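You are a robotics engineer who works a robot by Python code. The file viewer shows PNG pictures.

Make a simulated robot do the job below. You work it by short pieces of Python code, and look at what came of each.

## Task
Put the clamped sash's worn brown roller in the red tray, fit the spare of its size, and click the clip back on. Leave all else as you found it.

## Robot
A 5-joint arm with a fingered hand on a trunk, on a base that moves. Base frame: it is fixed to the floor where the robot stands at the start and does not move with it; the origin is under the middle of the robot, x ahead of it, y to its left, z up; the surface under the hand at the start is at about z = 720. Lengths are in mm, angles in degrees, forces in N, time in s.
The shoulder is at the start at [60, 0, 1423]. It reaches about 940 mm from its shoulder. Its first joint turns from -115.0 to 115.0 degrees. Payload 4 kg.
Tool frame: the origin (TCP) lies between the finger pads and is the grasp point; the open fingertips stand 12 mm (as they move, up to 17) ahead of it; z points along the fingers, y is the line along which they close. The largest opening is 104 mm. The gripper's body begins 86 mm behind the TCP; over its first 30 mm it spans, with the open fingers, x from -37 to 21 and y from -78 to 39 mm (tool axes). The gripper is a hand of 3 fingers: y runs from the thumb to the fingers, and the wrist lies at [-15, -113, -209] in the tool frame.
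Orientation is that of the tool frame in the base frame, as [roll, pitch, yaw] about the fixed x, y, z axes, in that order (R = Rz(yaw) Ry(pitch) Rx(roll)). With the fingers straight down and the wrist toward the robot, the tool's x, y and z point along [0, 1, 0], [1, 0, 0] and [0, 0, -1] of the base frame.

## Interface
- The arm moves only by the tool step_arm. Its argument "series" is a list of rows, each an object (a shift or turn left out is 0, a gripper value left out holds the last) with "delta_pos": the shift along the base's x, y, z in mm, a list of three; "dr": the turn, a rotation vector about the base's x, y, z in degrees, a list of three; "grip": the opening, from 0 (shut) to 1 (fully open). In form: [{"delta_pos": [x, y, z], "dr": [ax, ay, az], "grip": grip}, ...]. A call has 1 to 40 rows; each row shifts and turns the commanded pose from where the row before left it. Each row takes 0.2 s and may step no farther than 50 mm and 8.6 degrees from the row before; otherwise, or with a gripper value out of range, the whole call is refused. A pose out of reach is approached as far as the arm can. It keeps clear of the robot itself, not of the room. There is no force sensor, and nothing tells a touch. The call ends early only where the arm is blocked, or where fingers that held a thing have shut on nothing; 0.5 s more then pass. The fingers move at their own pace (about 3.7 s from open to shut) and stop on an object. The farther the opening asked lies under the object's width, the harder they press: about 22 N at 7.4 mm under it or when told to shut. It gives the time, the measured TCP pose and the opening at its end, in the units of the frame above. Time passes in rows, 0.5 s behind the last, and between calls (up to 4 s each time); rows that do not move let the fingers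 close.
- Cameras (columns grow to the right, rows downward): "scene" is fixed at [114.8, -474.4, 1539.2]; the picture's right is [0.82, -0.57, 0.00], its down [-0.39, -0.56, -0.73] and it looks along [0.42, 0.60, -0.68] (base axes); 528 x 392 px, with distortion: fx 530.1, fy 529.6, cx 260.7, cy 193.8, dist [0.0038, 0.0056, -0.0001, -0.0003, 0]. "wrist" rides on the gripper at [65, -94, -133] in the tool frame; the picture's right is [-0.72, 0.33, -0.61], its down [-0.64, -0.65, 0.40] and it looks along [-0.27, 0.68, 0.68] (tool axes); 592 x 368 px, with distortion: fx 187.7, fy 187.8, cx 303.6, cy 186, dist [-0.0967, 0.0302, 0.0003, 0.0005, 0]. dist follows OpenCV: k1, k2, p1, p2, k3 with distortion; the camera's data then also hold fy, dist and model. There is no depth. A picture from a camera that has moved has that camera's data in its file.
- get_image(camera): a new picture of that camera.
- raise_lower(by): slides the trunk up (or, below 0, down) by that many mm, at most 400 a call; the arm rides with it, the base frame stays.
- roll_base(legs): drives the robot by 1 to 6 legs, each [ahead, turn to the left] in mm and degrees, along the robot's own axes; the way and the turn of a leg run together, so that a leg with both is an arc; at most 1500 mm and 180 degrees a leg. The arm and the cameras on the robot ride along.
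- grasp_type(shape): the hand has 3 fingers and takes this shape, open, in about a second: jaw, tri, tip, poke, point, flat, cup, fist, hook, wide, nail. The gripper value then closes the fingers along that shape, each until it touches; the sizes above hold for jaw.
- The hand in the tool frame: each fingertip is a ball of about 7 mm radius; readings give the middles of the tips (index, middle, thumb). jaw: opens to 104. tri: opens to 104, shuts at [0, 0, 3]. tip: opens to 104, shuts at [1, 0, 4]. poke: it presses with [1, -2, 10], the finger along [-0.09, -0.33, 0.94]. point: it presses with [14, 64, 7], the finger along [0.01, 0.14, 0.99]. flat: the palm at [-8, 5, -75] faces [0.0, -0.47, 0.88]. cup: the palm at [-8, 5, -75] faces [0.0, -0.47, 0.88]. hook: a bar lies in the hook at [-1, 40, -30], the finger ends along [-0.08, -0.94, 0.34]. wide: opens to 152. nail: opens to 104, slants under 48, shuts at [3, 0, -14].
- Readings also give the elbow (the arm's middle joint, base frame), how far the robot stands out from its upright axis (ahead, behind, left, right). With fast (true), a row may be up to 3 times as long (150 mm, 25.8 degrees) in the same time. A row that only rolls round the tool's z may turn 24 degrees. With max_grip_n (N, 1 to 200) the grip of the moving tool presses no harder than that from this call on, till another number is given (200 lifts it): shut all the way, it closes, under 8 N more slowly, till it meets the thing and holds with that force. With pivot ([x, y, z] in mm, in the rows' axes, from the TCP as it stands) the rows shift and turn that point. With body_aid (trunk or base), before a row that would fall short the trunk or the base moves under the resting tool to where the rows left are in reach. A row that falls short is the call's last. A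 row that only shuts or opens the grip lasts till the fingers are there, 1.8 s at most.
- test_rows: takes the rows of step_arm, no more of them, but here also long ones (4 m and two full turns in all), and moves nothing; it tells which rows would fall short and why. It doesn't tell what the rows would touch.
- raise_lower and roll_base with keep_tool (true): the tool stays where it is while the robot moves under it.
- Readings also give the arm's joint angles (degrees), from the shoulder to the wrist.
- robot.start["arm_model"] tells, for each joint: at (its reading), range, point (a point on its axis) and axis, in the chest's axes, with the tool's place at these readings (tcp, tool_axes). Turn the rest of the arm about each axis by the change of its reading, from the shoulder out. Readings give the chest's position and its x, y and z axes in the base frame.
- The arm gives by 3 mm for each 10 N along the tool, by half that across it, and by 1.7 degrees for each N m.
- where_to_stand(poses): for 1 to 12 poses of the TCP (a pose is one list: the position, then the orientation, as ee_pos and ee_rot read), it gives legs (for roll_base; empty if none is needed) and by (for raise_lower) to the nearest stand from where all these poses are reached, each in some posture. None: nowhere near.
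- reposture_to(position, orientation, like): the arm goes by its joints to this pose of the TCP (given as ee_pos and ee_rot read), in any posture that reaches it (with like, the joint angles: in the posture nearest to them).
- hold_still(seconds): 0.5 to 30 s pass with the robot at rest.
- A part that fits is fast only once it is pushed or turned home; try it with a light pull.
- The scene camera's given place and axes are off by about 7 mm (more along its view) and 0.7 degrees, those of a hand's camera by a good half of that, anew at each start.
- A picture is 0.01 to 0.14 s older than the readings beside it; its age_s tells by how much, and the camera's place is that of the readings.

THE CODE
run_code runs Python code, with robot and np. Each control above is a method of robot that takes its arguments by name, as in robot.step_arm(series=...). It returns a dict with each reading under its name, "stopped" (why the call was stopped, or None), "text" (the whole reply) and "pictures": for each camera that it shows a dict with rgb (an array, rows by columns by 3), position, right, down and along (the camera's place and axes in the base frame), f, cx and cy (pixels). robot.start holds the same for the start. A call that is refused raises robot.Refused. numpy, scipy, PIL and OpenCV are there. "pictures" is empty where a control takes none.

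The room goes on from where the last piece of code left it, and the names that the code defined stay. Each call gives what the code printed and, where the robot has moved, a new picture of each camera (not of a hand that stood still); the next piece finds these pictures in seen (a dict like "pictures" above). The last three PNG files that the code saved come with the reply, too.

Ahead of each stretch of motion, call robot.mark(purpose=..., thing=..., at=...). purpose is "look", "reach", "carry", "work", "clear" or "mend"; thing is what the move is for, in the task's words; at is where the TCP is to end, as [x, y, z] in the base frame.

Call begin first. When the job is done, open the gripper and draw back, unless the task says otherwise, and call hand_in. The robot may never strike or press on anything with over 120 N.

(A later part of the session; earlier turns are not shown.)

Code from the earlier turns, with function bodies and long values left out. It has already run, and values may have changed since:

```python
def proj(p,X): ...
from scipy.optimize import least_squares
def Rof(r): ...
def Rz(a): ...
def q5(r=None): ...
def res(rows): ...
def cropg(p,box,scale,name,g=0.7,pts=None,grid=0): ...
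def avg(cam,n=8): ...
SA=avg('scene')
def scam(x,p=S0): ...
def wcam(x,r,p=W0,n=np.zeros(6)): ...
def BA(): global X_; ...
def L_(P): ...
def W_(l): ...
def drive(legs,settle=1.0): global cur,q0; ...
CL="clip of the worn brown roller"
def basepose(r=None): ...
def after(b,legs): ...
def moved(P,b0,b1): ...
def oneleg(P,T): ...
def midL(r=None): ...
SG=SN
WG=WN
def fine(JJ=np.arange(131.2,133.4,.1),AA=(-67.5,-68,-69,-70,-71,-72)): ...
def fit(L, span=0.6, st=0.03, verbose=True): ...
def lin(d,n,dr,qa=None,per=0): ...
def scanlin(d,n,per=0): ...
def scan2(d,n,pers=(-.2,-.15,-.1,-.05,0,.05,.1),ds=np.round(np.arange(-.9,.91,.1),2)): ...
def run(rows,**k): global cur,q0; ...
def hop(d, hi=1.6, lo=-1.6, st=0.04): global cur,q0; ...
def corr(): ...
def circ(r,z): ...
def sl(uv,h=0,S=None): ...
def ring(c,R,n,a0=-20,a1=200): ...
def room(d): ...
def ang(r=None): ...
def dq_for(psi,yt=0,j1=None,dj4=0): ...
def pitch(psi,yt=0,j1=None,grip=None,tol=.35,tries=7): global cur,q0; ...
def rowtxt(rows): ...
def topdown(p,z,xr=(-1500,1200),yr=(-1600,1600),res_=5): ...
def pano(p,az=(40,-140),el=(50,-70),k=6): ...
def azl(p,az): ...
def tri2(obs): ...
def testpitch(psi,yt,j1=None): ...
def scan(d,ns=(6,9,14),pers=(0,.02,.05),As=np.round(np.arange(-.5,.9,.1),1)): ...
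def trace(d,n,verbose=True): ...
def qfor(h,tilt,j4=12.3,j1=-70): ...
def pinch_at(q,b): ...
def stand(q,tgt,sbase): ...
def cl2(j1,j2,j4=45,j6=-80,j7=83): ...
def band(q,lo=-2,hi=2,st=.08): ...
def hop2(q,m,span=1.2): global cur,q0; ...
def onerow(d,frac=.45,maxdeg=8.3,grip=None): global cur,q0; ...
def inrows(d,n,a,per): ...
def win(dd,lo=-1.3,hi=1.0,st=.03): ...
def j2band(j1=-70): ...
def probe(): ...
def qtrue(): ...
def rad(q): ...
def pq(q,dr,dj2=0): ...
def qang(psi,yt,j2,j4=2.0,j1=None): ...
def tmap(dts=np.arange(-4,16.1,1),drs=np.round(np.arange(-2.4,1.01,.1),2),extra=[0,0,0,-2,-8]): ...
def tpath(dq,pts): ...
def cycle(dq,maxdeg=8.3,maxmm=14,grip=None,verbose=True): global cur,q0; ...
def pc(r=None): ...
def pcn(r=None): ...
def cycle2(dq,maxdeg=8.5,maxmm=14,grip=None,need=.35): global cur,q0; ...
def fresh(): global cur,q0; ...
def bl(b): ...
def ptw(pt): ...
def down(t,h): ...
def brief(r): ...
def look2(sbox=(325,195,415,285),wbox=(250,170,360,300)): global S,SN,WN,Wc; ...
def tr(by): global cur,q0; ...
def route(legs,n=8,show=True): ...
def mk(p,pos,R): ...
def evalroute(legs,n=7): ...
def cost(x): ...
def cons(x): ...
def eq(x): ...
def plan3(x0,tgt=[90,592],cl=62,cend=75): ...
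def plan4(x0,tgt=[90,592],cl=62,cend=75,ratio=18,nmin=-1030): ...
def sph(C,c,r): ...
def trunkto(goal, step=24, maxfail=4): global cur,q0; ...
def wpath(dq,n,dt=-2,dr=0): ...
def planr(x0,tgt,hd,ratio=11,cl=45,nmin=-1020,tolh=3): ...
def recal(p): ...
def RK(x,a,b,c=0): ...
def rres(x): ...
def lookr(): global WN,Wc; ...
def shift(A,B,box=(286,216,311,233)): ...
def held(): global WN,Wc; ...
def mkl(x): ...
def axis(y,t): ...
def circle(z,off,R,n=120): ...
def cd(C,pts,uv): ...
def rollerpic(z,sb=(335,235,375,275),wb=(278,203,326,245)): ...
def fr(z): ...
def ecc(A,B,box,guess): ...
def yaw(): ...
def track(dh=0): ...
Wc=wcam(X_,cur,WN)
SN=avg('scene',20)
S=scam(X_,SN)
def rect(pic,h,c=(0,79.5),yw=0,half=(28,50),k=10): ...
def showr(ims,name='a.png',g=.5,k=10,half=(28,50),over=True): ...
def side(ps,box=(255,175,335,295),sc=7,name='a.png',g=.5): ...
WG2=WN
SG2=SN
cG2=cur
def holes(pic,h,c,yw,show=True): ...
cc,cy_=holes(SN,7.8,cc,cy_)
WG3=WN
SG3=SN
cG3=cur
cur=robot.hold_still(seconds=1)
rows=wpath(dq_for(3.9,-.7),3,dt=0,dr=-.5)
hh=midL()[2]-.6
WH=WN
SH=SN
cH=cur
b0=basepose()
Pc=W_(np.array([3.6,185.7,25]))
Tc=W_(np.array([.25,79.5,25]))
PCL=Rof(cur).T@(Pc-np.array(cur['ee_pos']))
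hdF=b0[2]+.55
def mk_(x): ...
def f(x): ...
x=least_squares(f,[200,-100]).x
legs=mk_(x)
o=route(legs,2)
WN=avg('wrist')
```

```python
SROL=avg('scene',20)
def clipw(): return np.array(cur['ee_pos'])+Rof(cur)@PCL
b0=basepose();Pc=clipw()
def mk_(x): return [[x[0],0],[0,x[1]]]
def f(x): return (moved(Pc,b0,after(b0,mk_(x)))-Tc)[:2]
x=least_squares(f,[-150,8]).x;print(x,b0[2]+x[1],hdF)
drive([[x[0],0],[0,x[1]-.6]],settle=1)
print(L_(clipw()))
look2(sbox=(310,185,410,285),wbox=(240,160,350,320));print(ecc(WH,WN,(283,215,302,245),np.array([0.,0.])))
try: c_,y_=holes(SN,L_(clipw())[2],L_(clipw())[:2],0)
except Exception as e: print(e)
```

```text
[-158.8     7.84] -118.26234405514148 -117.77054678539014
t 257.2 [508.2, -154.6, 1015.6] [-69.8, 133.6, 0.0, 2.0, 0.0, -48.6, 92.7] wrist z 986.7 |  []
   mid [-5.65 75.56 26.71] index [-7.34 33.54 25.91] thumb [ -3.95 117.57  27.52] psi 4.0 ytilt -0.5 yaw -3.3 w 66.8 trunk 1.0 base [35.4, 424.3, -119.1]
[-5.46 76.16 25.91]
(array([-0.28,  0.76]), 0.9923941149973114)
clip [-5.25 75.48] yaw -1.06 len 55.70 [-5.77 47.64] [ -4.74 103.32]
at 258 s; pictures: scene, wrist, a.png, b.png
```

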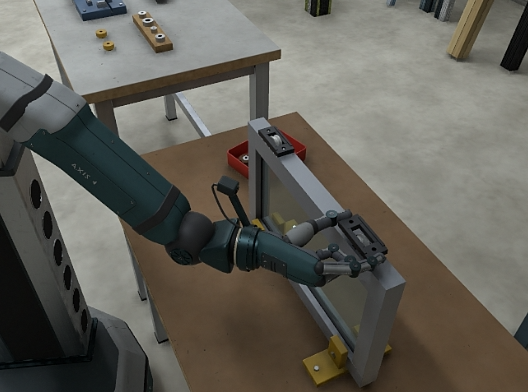

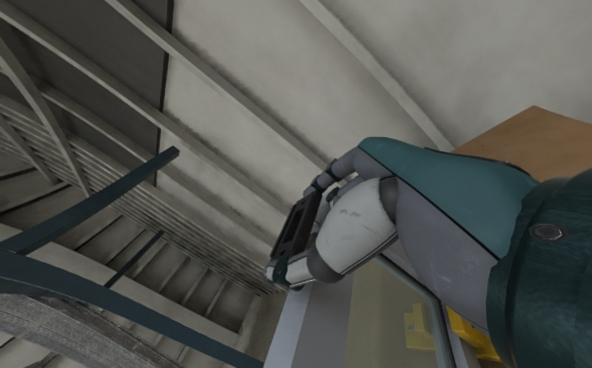

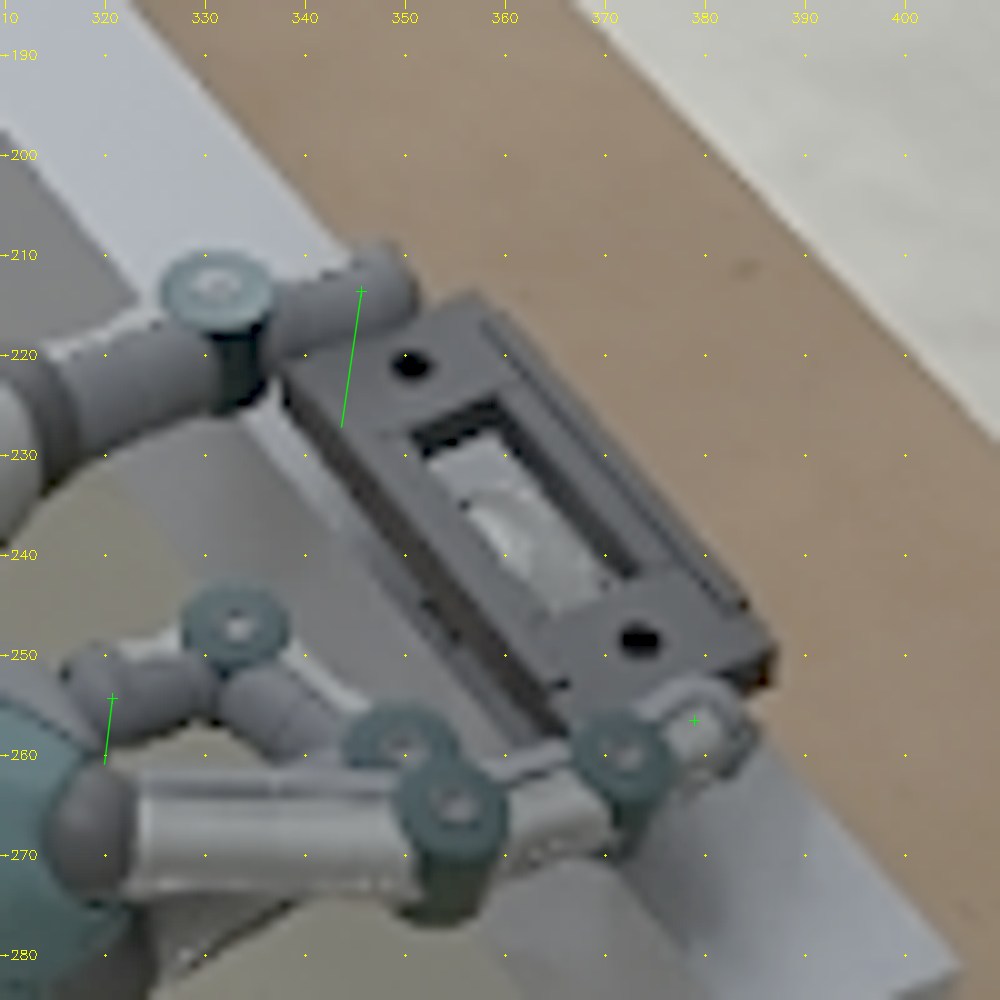

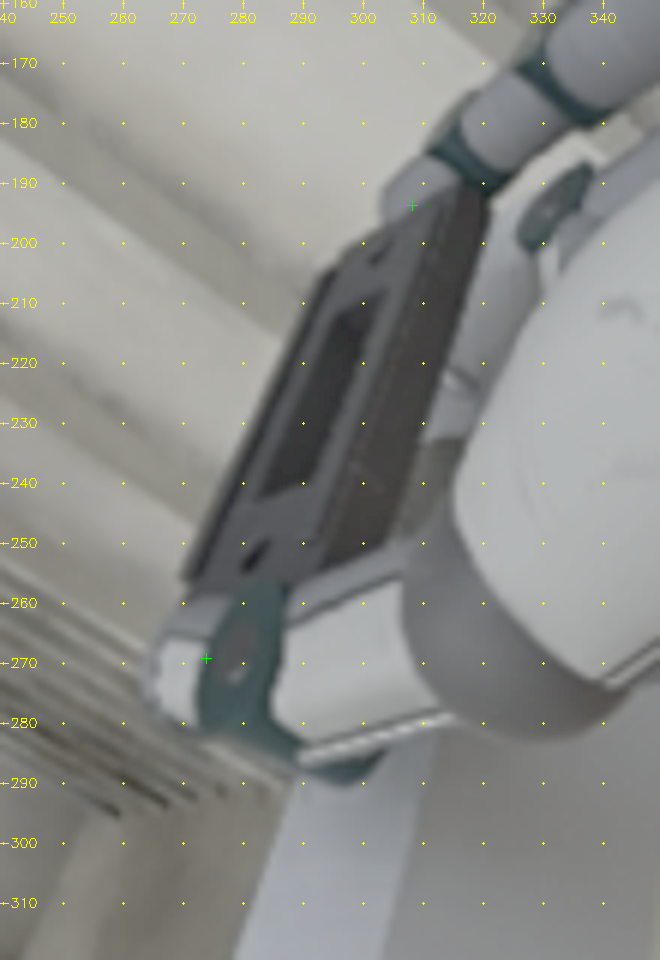

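```python
from scipy.ndimage import map_coordinates
def gray(p): return p['rgb'].astype(float).mean(2)
def railres(r,Wp,sc):
    Wx=wcam(X_,r,Wp);g=gray(Wp);out=[]
    for n in (-15.65,15.65):
        hs=np.arange(-3.5,3.5,.1);prof=[]
        for s in np.arange(sc+(66 if n<0 else 62),sc+92,2.):
            uv=np.array(proj(Wx,np.array([W_(np.array([n,s,h])) for h in hs])));prof.append(map_coordinates(g,[uv[:,1],uv[:,0]],order=3))
        p=np.mean(prof,0);d=np.abs(np.gradient(p));w=np.clip(d-.5*d.max(),0,None);out.append(((w*hs).sum()/w.sum(),d.max()))
    return out
def wblob(Wp,uv,rad=4.0):
    g=gray(Wp);u=np.arange(-6,6.01,.2);U,V=np.meshgrid(u,u);uv=np.array(uv,float)
    d=np.array([-.55,.835]);A=U*d[0]+V*d[1];B=U*d[1]-V*d[0];e=np.hypot(A/rad,B/(rad*.55))
    for k in range(5):
        im=map_coordinates(g,[uv[1]+V,uv[0]+U],order=3);bg=np.median(im[(e>1)&(e<1.3)]);w=np.clip(bg*.88-im,0,None)*(e<1);uv=uv+[(w*U).sum()/w.sum(),(w*V).sum()/w.sum()]
    return uv
def clip3(r,Sp,Wp,c,h,yw=0,bias=np.zeros(2),guess=((302.3,201.3),(281.8,252))):
    c,yw=holes(Sp,h,c,yw,show=False);im=rect(Sp,h,c,yw).astype(float).mean(2);Sx=scam(X_,Sp);Wx=wcam(X_,r,Wp);rr=railres(r,Wp,c[1]);out=[];C=L_(np.array(Sx['position']))
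    for i,s in enumerate((-27.7,27.7)):
        cx,cy=280,(50-s)*10;Y,Xx=np.mgrid[:im.shape[0],:im.shape[1]]
        for k in range(3):
            q=np.hypot(Xx-cx,Y-cy);bg=np.median(im[(q>38)&(q<50)]);w=np.clip(bg*.8-im,0,None)*(q<38);cx,cy=(w*Xx).sum()/w.sum(),(w*Y).sum()/w.sum()
        P=np.r_[c+Rz(yw)[:2,:2]@np.array([cx/10-28,50-cy/10]),h];d=(P-C)/(P-C)[2];uv=wblob(Wp,guess[i])
        x=least_squares(lambda x:proj(Wx,W_(P+d*x[0]+[0,x[1],rr[0][0]]))[0]-uv,[0,0]).x
        out.append(P+d*(x[0]-bias[i]));print('  hole',out[-1].round(2),'ds %.2f'%x[1],uv.round(2))
    d=out[1]-out[0];M=(out[0]+out[1])/2;print('  rail',np.round(rr,2).tolist(),'centre',M.round(2),'yaw %.2f len %.2f'%(np.degrees(np.arctan2(-d[0],d[1])),np.linalg.norm(d)));return np.array(out)
print('ref');Hr=clip3(cG3,SG3,WG3,(6.75,184.35),7.8,-1)
print('ref2');Hr2=clip3(cG2,SG2,WG2,(.7,164.5),7.8,-6.5,guess=((304,200.7),(282,251)))
BI=Hr[:,2]-7.8
print('high');clip3(cH,SH,WH,(3.85,186),25.2,0,BI)
print('now');Hn=clip3(cur,SN,WN,c_,25.9,y_,BI)
showr([rect(SROL,0,(0.25,79.5),0),rect(SROL,6,(0.25,79.5),0),rect(SA,7.8,(0.25,79.5),0)])
```

```text
ref
  hole [  5.44 155.35   9.02] ds 2.83 [302.69 201.4 ]
  hole [  6.49 211.13   9.05] ds 2.58 [281.26 252.04]
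  rail [[1.4, 4.83], [1.59, 6.24]] centre [  5.96 183.24   9.04] yaw -1.08 len 55.79
ref2
  hole [ -3.49 135.82   9.51] ds 0.83 [304.43 201.18]
  hole [  3.   191.52   9.02] ds -0.29 [281.66 251.21]
  rail [[-1.68, 5.38], [-1.24, 7.28]] centre [ -0.24 163.67   9.26] yaw -6.64 len 56.08
high
  hole [  1.96 156.06  27.78] ds 3.39 [302.73 202.21]
  hole [  2.81 211.8   27.12] ds 3.29 [281.87 252.61]
  rail [[-1.55, 3.27], [-0.77, 5.53]] centre [  2.38 183.93  27.45] yaw -0.87 len 55.75
now
  hole [-7.1  46.25 28.  ] ds 2.91 [302.82 202.06]
  hole [ -5.7  102.16  27.42] ds 2.96 [281.9  252.57]
  rail [[-1.04, 3.29], [-0.06, 4.79]] centre [-6.4  74.2  27.71] yaw -1.43 len 55.93
at 258 s; pictures: a.png
```

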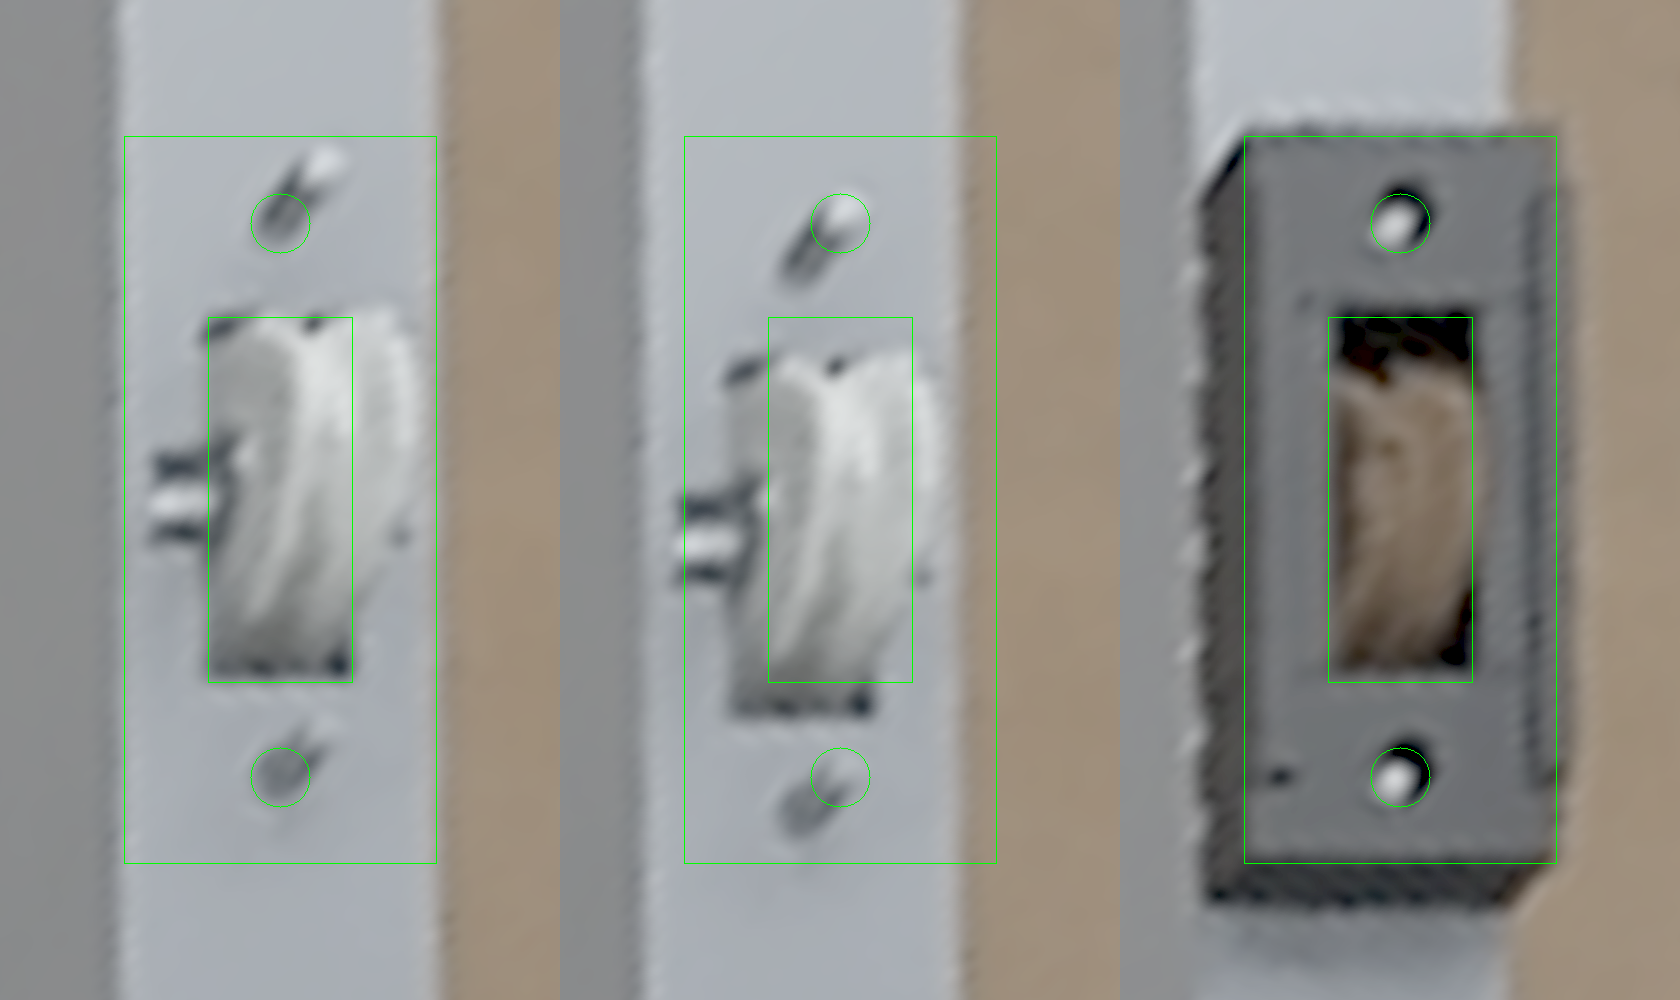

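```python
BI=np.array([1.0,.8]);TG=np.array([-.4,79.7])
Hn=clip3(cur,SN,WN,c_,25.9,y_,BI);M=Hn.mean(0)
lg=oneleg(W_(M),W_(np.r_[TG,M[2]]));print(lg)
drive([lg])
def meas(c=None,h=None):
    global SN,WN,S,Wc,Hn,M
    SN=avg('scene',16);S=scam(X_,SN);WN=avg('wrist',16);Wc=wcam(X_,cur,WN)
    Hn=clip3(cur,SN,WN,TG if c is None else c,M[2] if h is None else h,0,BI);M=Hn.mean(0)
    cropg(S,(320,195,405,280),11,'a.png',.55,grid=10);cropg(Wc,(255,175,345,305),8,'b.png',.5,grid=10)
meas()
```

```text
hole [-7.24 46.1  28.22] ds 2.91 [302.82 202.06]
  hole [ -5.99 101.81  27.87] ds 2.96 [281.9  252.57]
  rail [[-1.04, 3.29], [-0.06, 4.79]] centre [-6.61 73.96 28.04] yaw -1.28 len 55.73
[2.31 0.81]
t 259.0 [514.3, -148.3, 1015.4] [-69.8, 133.6, 0.0, 2.0, 0.0, -48.6, 92.7] wrist z 986.8 |  []
   mid [ 1.21 81.45 27.01] index [ 0.17 39.41 26.25] thumb [  2.25 123.48  27.76] psi 3.9 ytilt -0.4 yaw -2.4 w 66.8 trunk 1.0 base [32.8, 424.9, -118.1]
  hole [ 0.   52.54 27.8 ] ds 2.48 [302.77 202.11]
  hole [  0.58 108.32  27.27] ds 2.12 [281.98 252.42]
  rail [[-0.24, 3.35], [0.15, 4.44]] centre [ 0.29 80.43 27.54] yaw -0.59 len 55.78
at 260 s; pictures: scene, wrist, a.png, b.png
```

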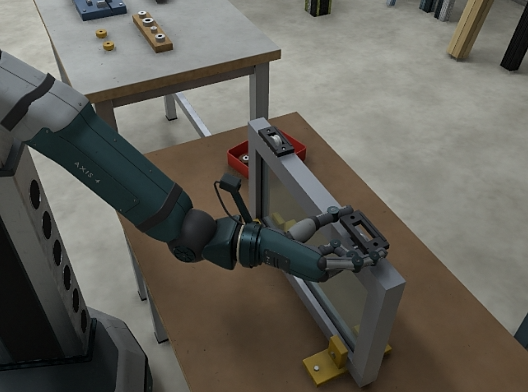

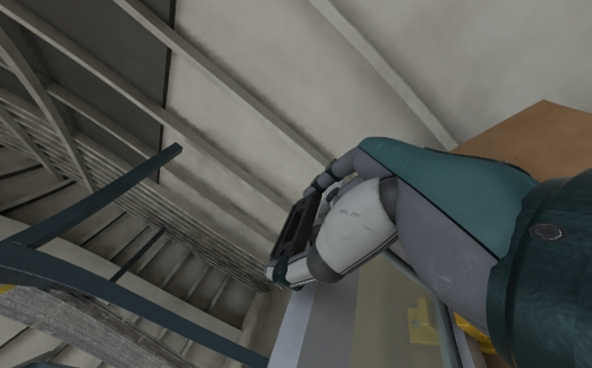

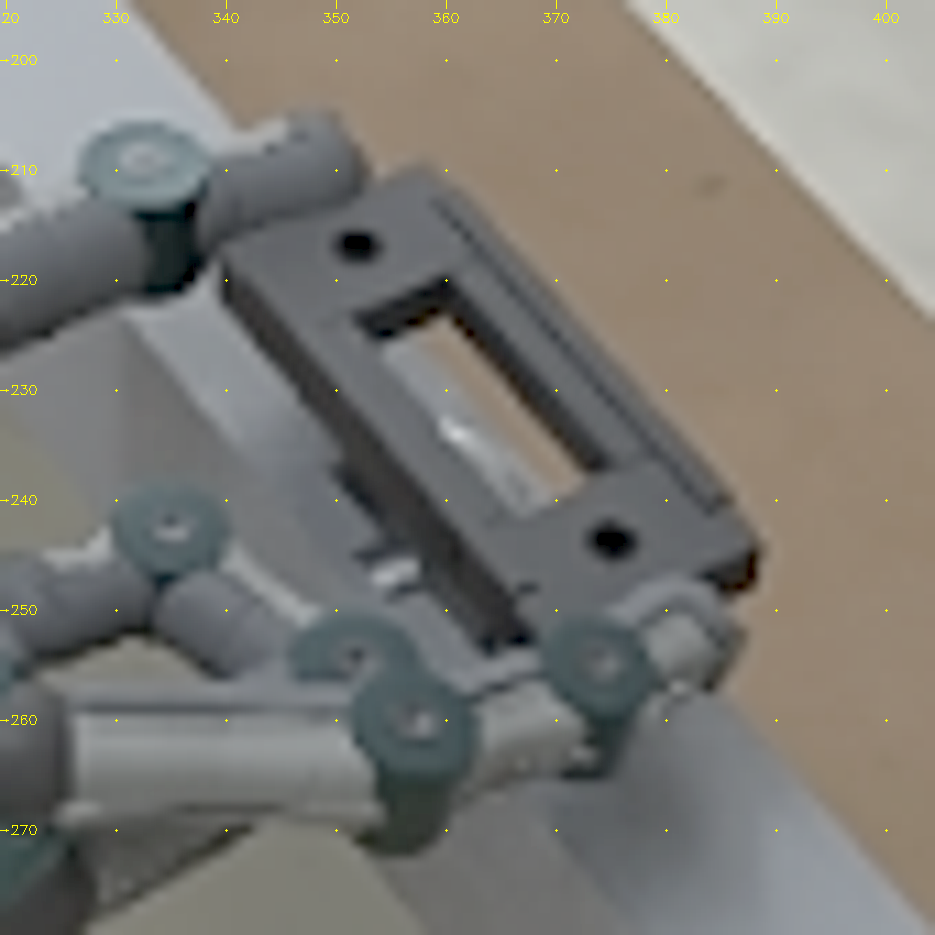

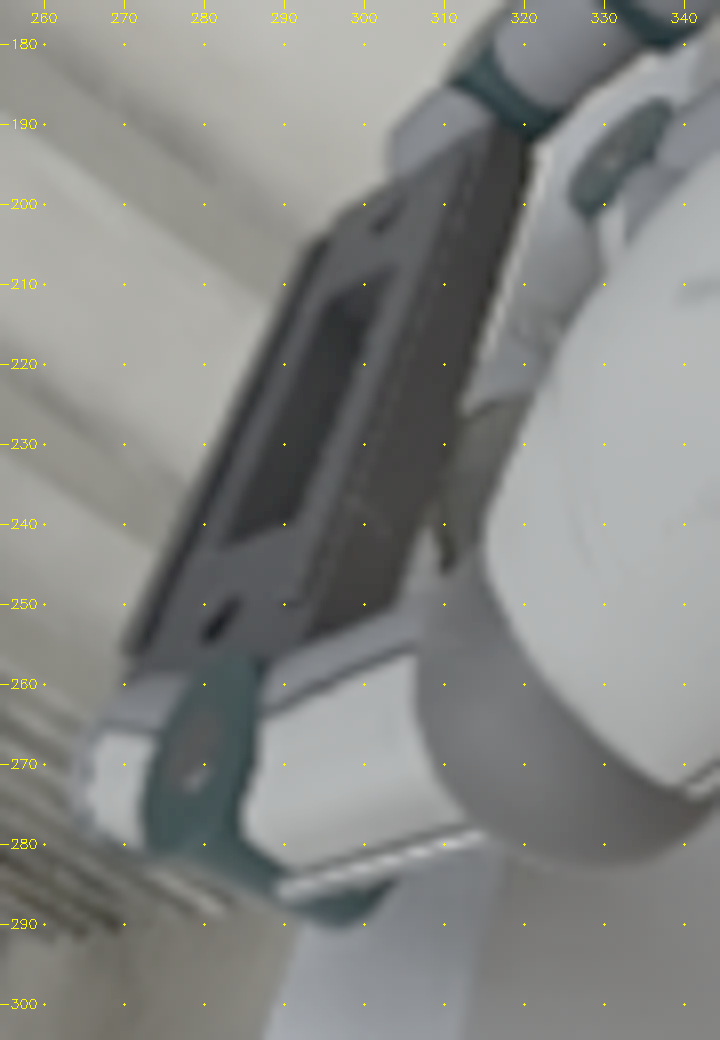

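```python
W1=WN
tr(-8)
cur=robot.hold_still(seconds=.5);q0=q5()
meas(h=M[2]-8);side([W1,WN,WG],name='c.png')
```

```text
t 260.7 [514.4, -149.7, 1006.7] [-69.8, 133.7, 0.0, 1.9, 0.0, -48.5, 92.7] wrist z 978.3 |  []
   mid [ 1.84 80.63 18.41] index [ 0.8  38.59 17.65] thumb [  2.88 122.67  19.16] psi 3.9 ytilt -0.4 yaw -2.4 w 66.8 trunk 9.0 base [32.8, 424.9, -118.1]
   closed pinch [ 2.   78.62 12.59] middle [ 2.4  66.93  7.06] thumb [ 1.61 90.3  18.13] yaw -88.1 tilt -25.3
[[-0.2, 40.0, 4.3], [-8.7, -1.7, -58.0], [0.8, -44.1, 3.0]]
  hole [ 0.26 52.53 20.02] ds 1.94 [302.79 202.1 ]
  hole [  0.9  108.38  19.47] ds 1.43 [281.99 252.41]
  rail [[-1.02, 3.81], [-0.71, 5.54]] centre [ 0.58 80.46 19.74] yaw -0.66 len 55.85
at 261 s; pictures: scene, wrist, a.png, b.png, c.png
```

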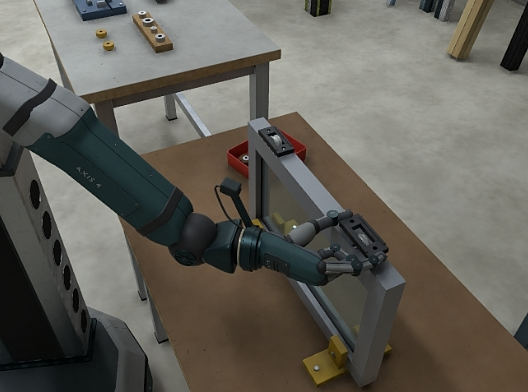

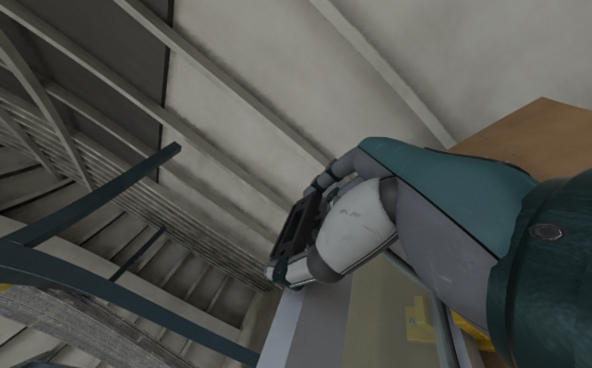

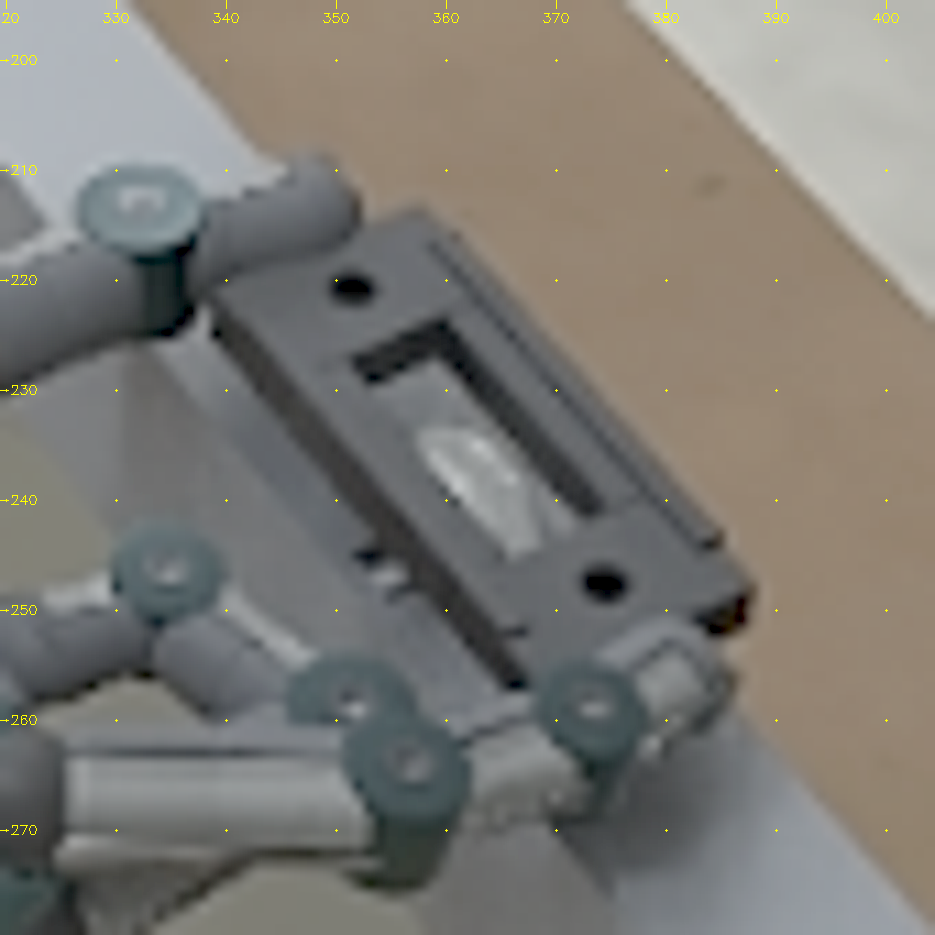

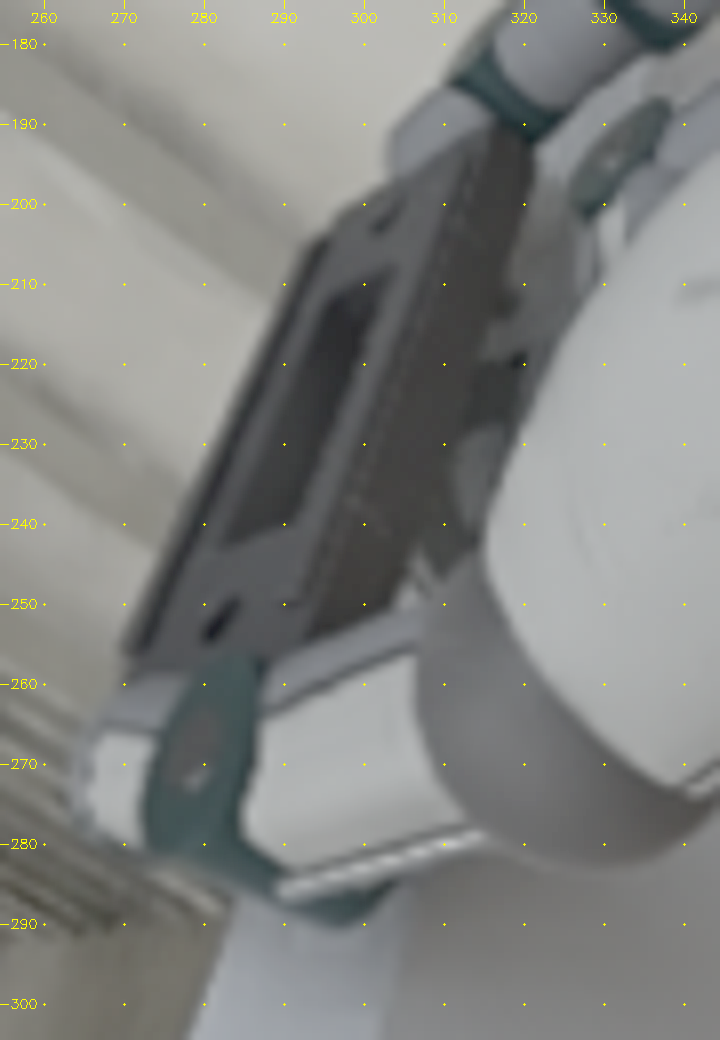

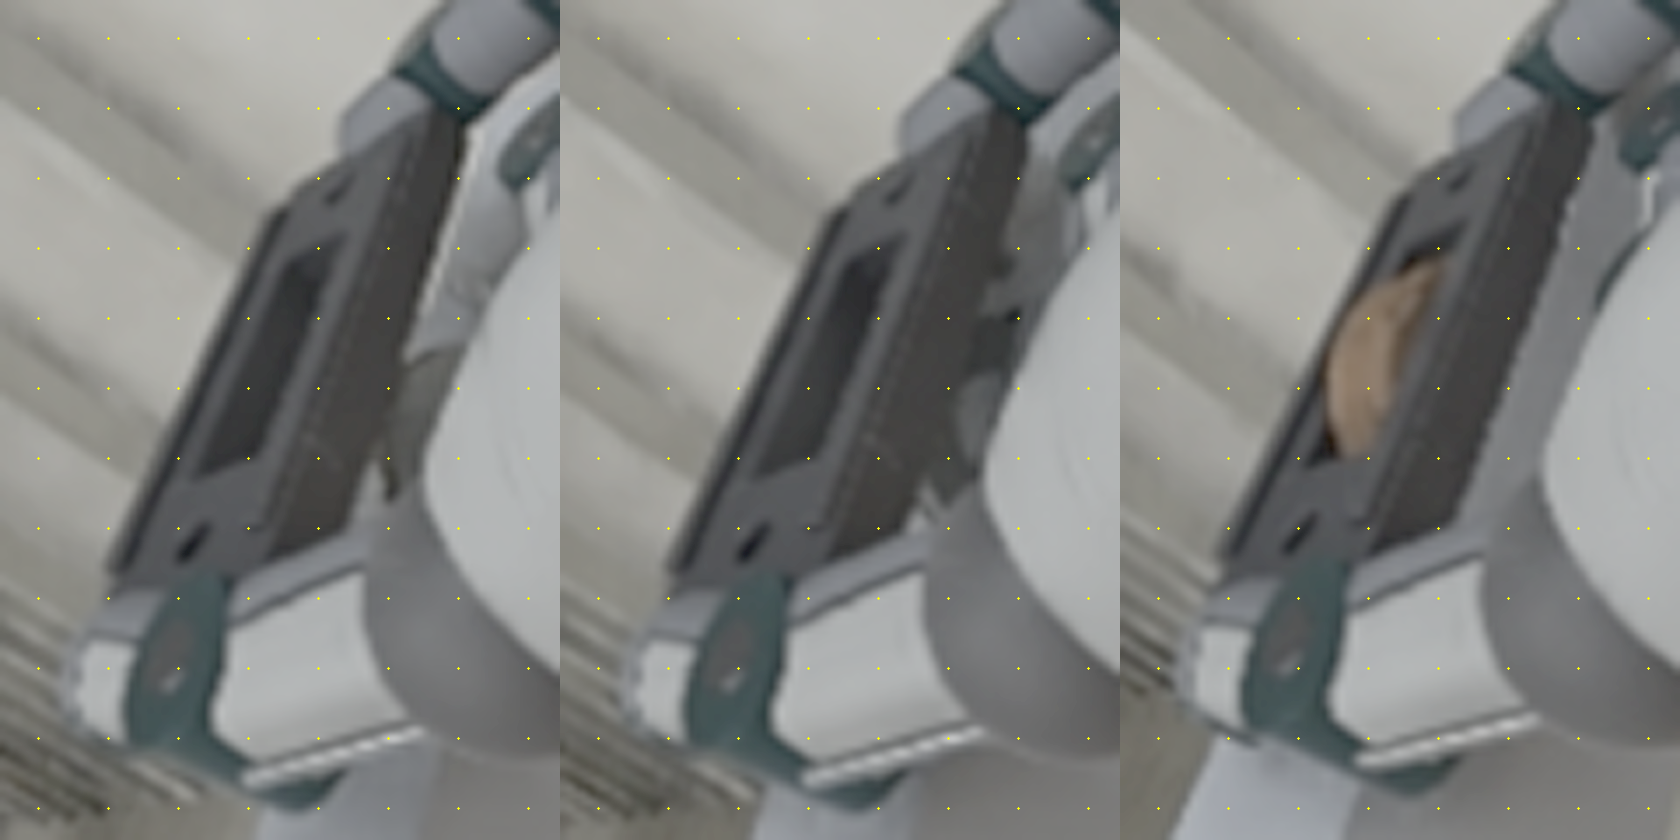

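```python
lg=oneleg(W_(M),W_(np.r_[TG,M[2]]));print(lg)
drive([[-1.0,-.17]])
meas()
```

```text
[-0.65 -0.14]
t 261.8 [513.9, -150.0, 1007.6] [-69.8, 133.6, 0.0, 2.0, 0.0, -48.5, 92.7] wrist z 979.3 |  []
   mid [ 1.18 79.72 19.22] index [ 0.14 37.68 18.34] thumb [  2.21 121.75  20.09] psi 4.0 ytilt -0.6 yaw -2.4 w 66.8 trunk 9.0 base [33.6, 426.8, -118.0]
  hole [ 0.03 52.81 19.61] ds 0.35 [302.8  202.09]
  hole [  0.58 108.57  19.25] ds 0.09 [282.  252.4]
  rail [[0.03, 4.02], [0.42, 5.94]] centre [ 0.3  80.69 19.43] yaw -0.57 len 55.76
at 263 s; pictures: scene, wrist, a.png, b.png
```

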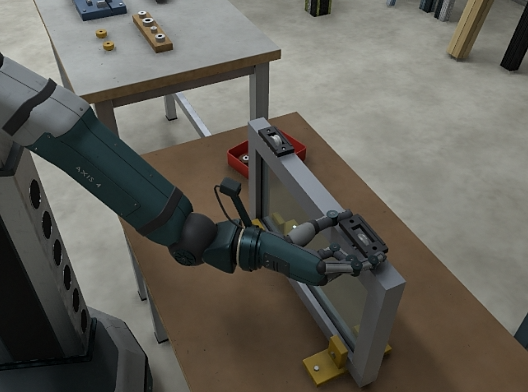

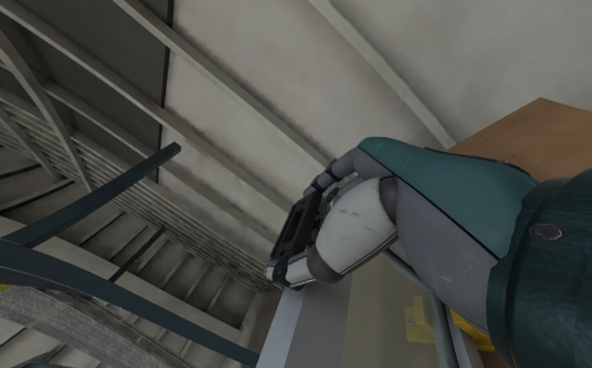

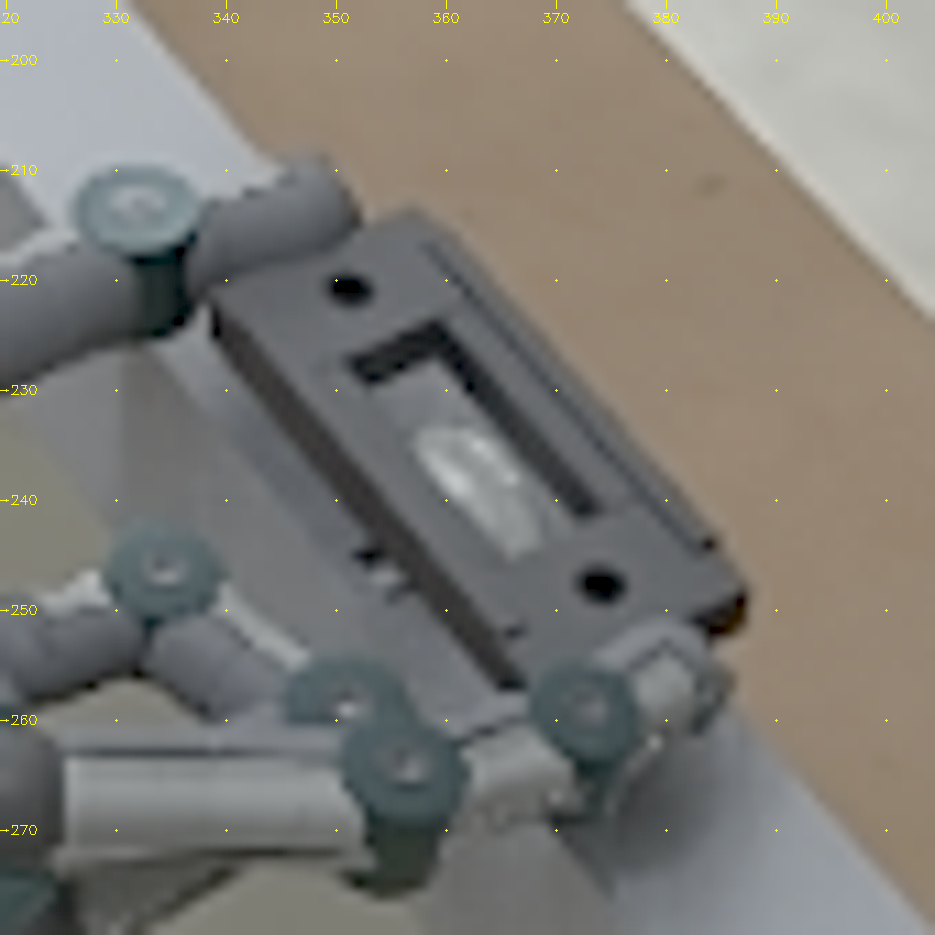

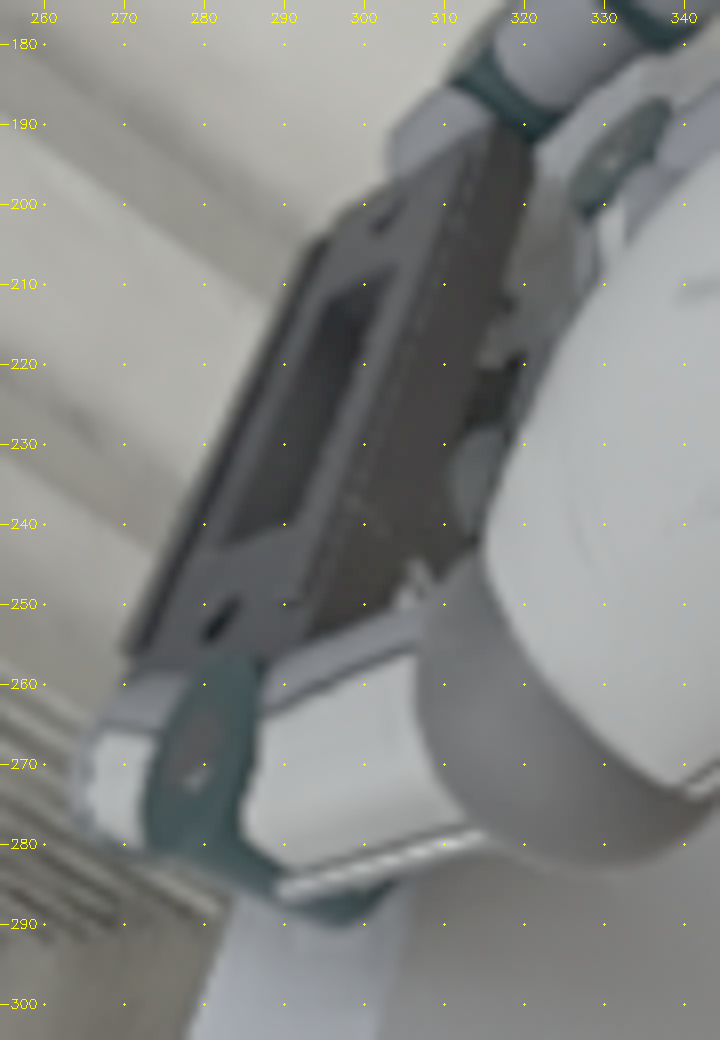

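```python
drive([[1.0,-.03]])
meas()
if np.linalg.norm(M[:2]-TG)<.8:
    W1=WN
    tr(-6.5);cur=robot.hold_still(seconds=.5);q0=q5()
    meas(h=M[2]-6.5);side([W1,WN,WG],name='c.png')
```

```text
t 263.5 [513.0, -151.6, 1007.7] [-69.8, 133.6, 0.0, 2.0, 0.0, -48.5, 92.7] wrist z 979.3 |  []
   mid [ 0.87 79.06 19.62] index [-0.16 37.03 18.74] thumb [  1.91 121.1   20.49] psi 4.0 ytilt -0.6 yaw -2.4 w 66.8 trunk 9.0 base [33.0, 423.5, -117.9]
  hole [-0.43 51.75 19.71] ds 0.94 [302.78 202.1 ]
  hole [  0.18 107.63  19.33] ds 0.44 [281.98 252.43]
  rail [[0.4, 4.11], [0.77, 5.86]] centre [-0.13 79.69 19.52] yaw -0.62 len 55.89
t 265.2 [514.0, -150.8, 1000.5] [-69.8, 133.7, 0.0, 1.8, 0.0, -48.4, 92.7] wrist z 972.1 |  []
   mid [ 1.62 79.48 12.22] index [ 0.58 37.45 11.34] thumb [  2.65 121.52  13.09] psi 4.0 ytilt -0.6 yaw -2.4 w 66.7 trunk 16.0 base [33.0, 423.5, -117.9]
   closed pinch [ 1.79 77.48  6.4 ] middle [ 2.19 65.81  0.83] thumb [ 1.38 89.15 11.97] yaw -88.0 tilt -25.5
[[-0.2, 40.0, 4.3], [-8.7, -1.7, -58.0], [0.8, -44.1, 3.0]]
  hole [-0.01 51.97 13.38] ds 0.90 [303.02 201.92]
  hole [  0.43 107.6   13.27] ds 1.15 [281.89 252.45]
  rail [[-0.48, 4.39], [-0.15, 6.56]] centre [ 0.21 79.78 13.32] yaw -0.45 len 55.63
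at 266 s; pictures: scene, wrist, a.png, b.png, c.png
```

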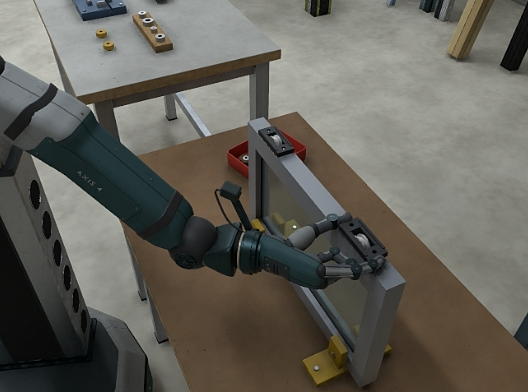

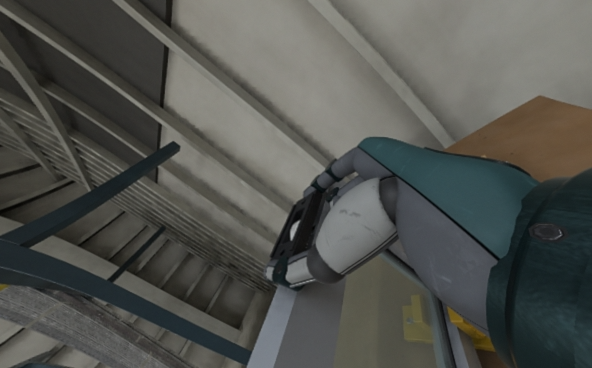

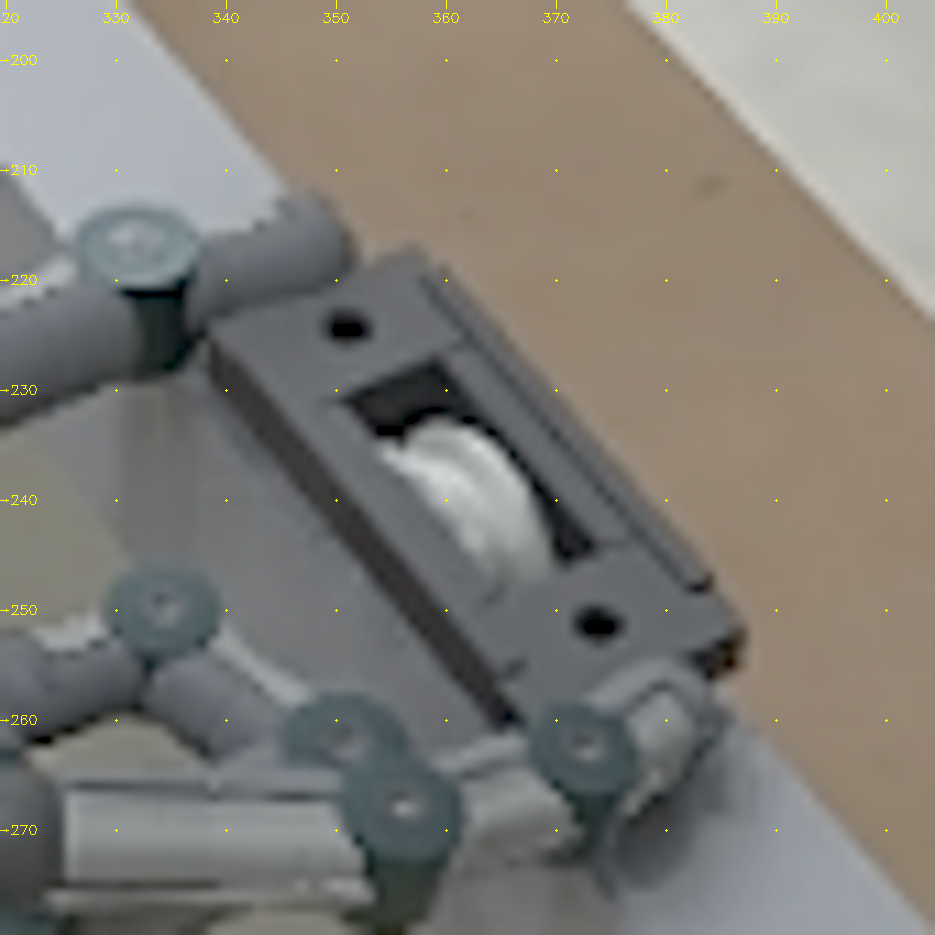

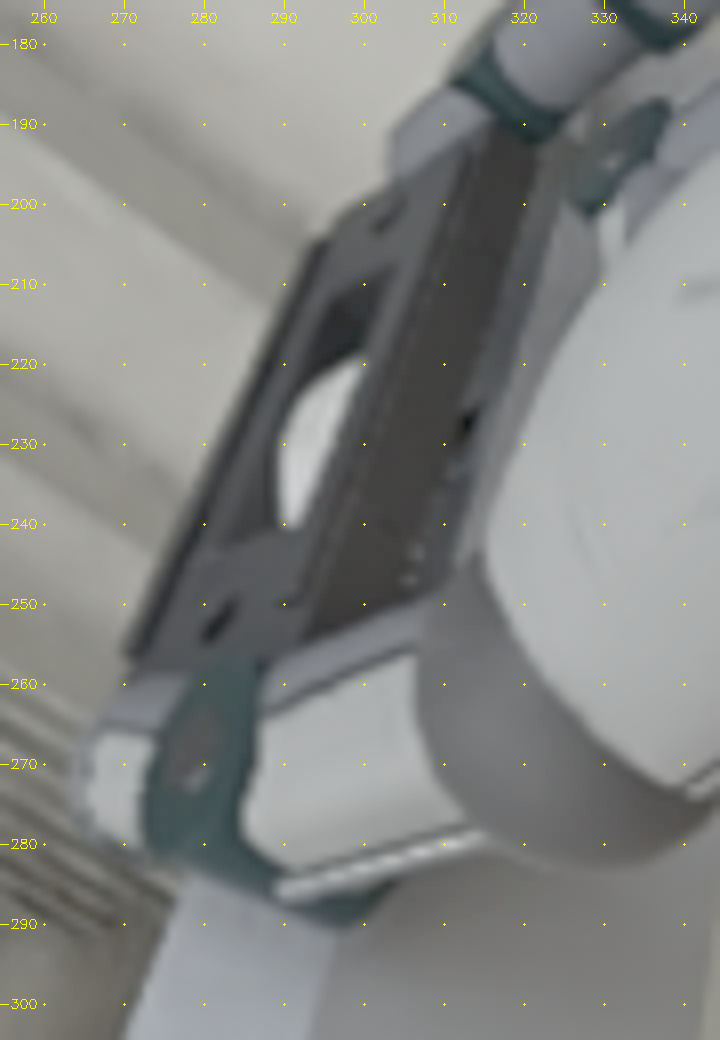

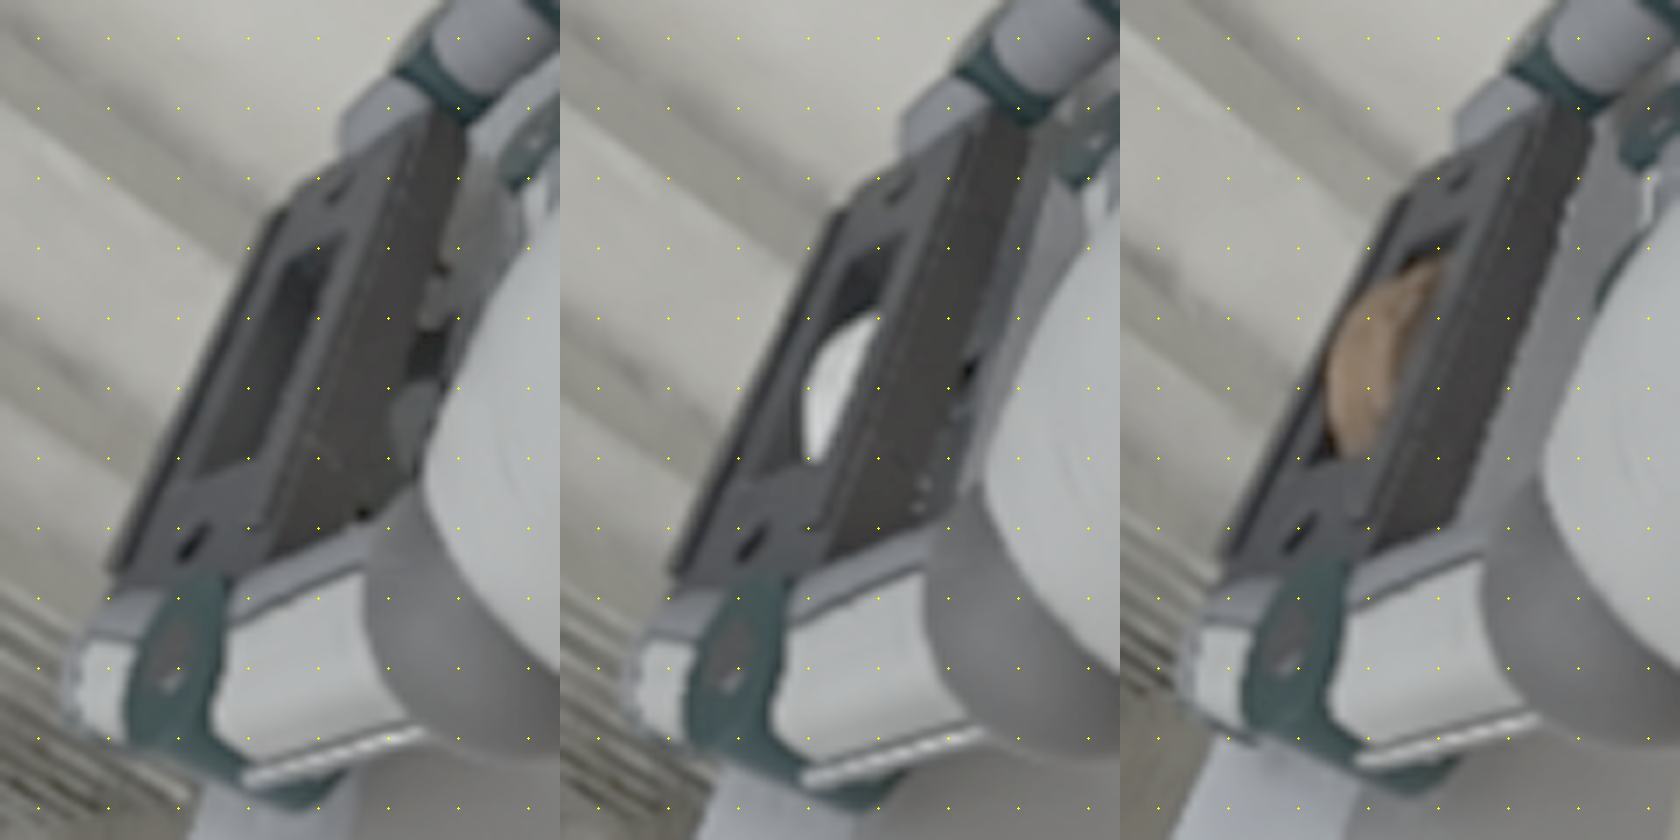

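```python
robot.mark(purpose='work',thing=CL,at=[float(v) for v in np.array(cur['ee_pos'])+[0,0,-5]])
W1=WN
tr(-5);cur=robot.hold_still(seconds=.5);q0=q5();print(cur['fingertips'])
try: meas(h=M[2]-4)
except Exception as e: print(e)
side([W1,WN,WG],name='b.png')
showr([rect(SN,8.4,(0.25,79.5),0),rect(SG,8.4,(0.25,79.5),0)],'c.png')
```

```text
t 266.5 [513.1, -151.2, 996.7] [-69.8, 133.7, 0.0, 1.7, 0.0, -48.3, 92.8] wrist z 968.3 |  []
   mid [ 0.23 78.67  9.03] index [-0.25 36.91  7.54] thumb [  0.71 120.42  10.52] psi 4.0 ytilt -0.6 yaw -2.4 w 67.2 trunk 21.0 base [33.0, 423.5, -117.9]
   closed pinch [ 0.96 76.95  2.6 ] middle [ 1.36 65.28 -2.97] thumb [ 0.56 88.62  8.17] yaw -88.0 tilt -25.5
[[-0.2, 40.0, 4.3], [-8.7, -1.7, -58.0], [2.1, -43.5, 2.0]]
[[-0.2, 40.0, 4.3], [-8.7, -1.7, -58.0], [2.1, -43.5, 2.0]]
  hole [ 0.76 52.78  9.34] ds -1.12 [302.27 201.68]
  hole [  1.53 108.2    9.52] ds -0.50 [280.63 251.71]
  rail [[-0.3, 4.69], [0.05, 5.79]] centre [ 1.15 80.49  9.43] yaw -0.79 len 55.42
at 267 s; pictures: scene, wrist, a.png, b.png, c.png
```

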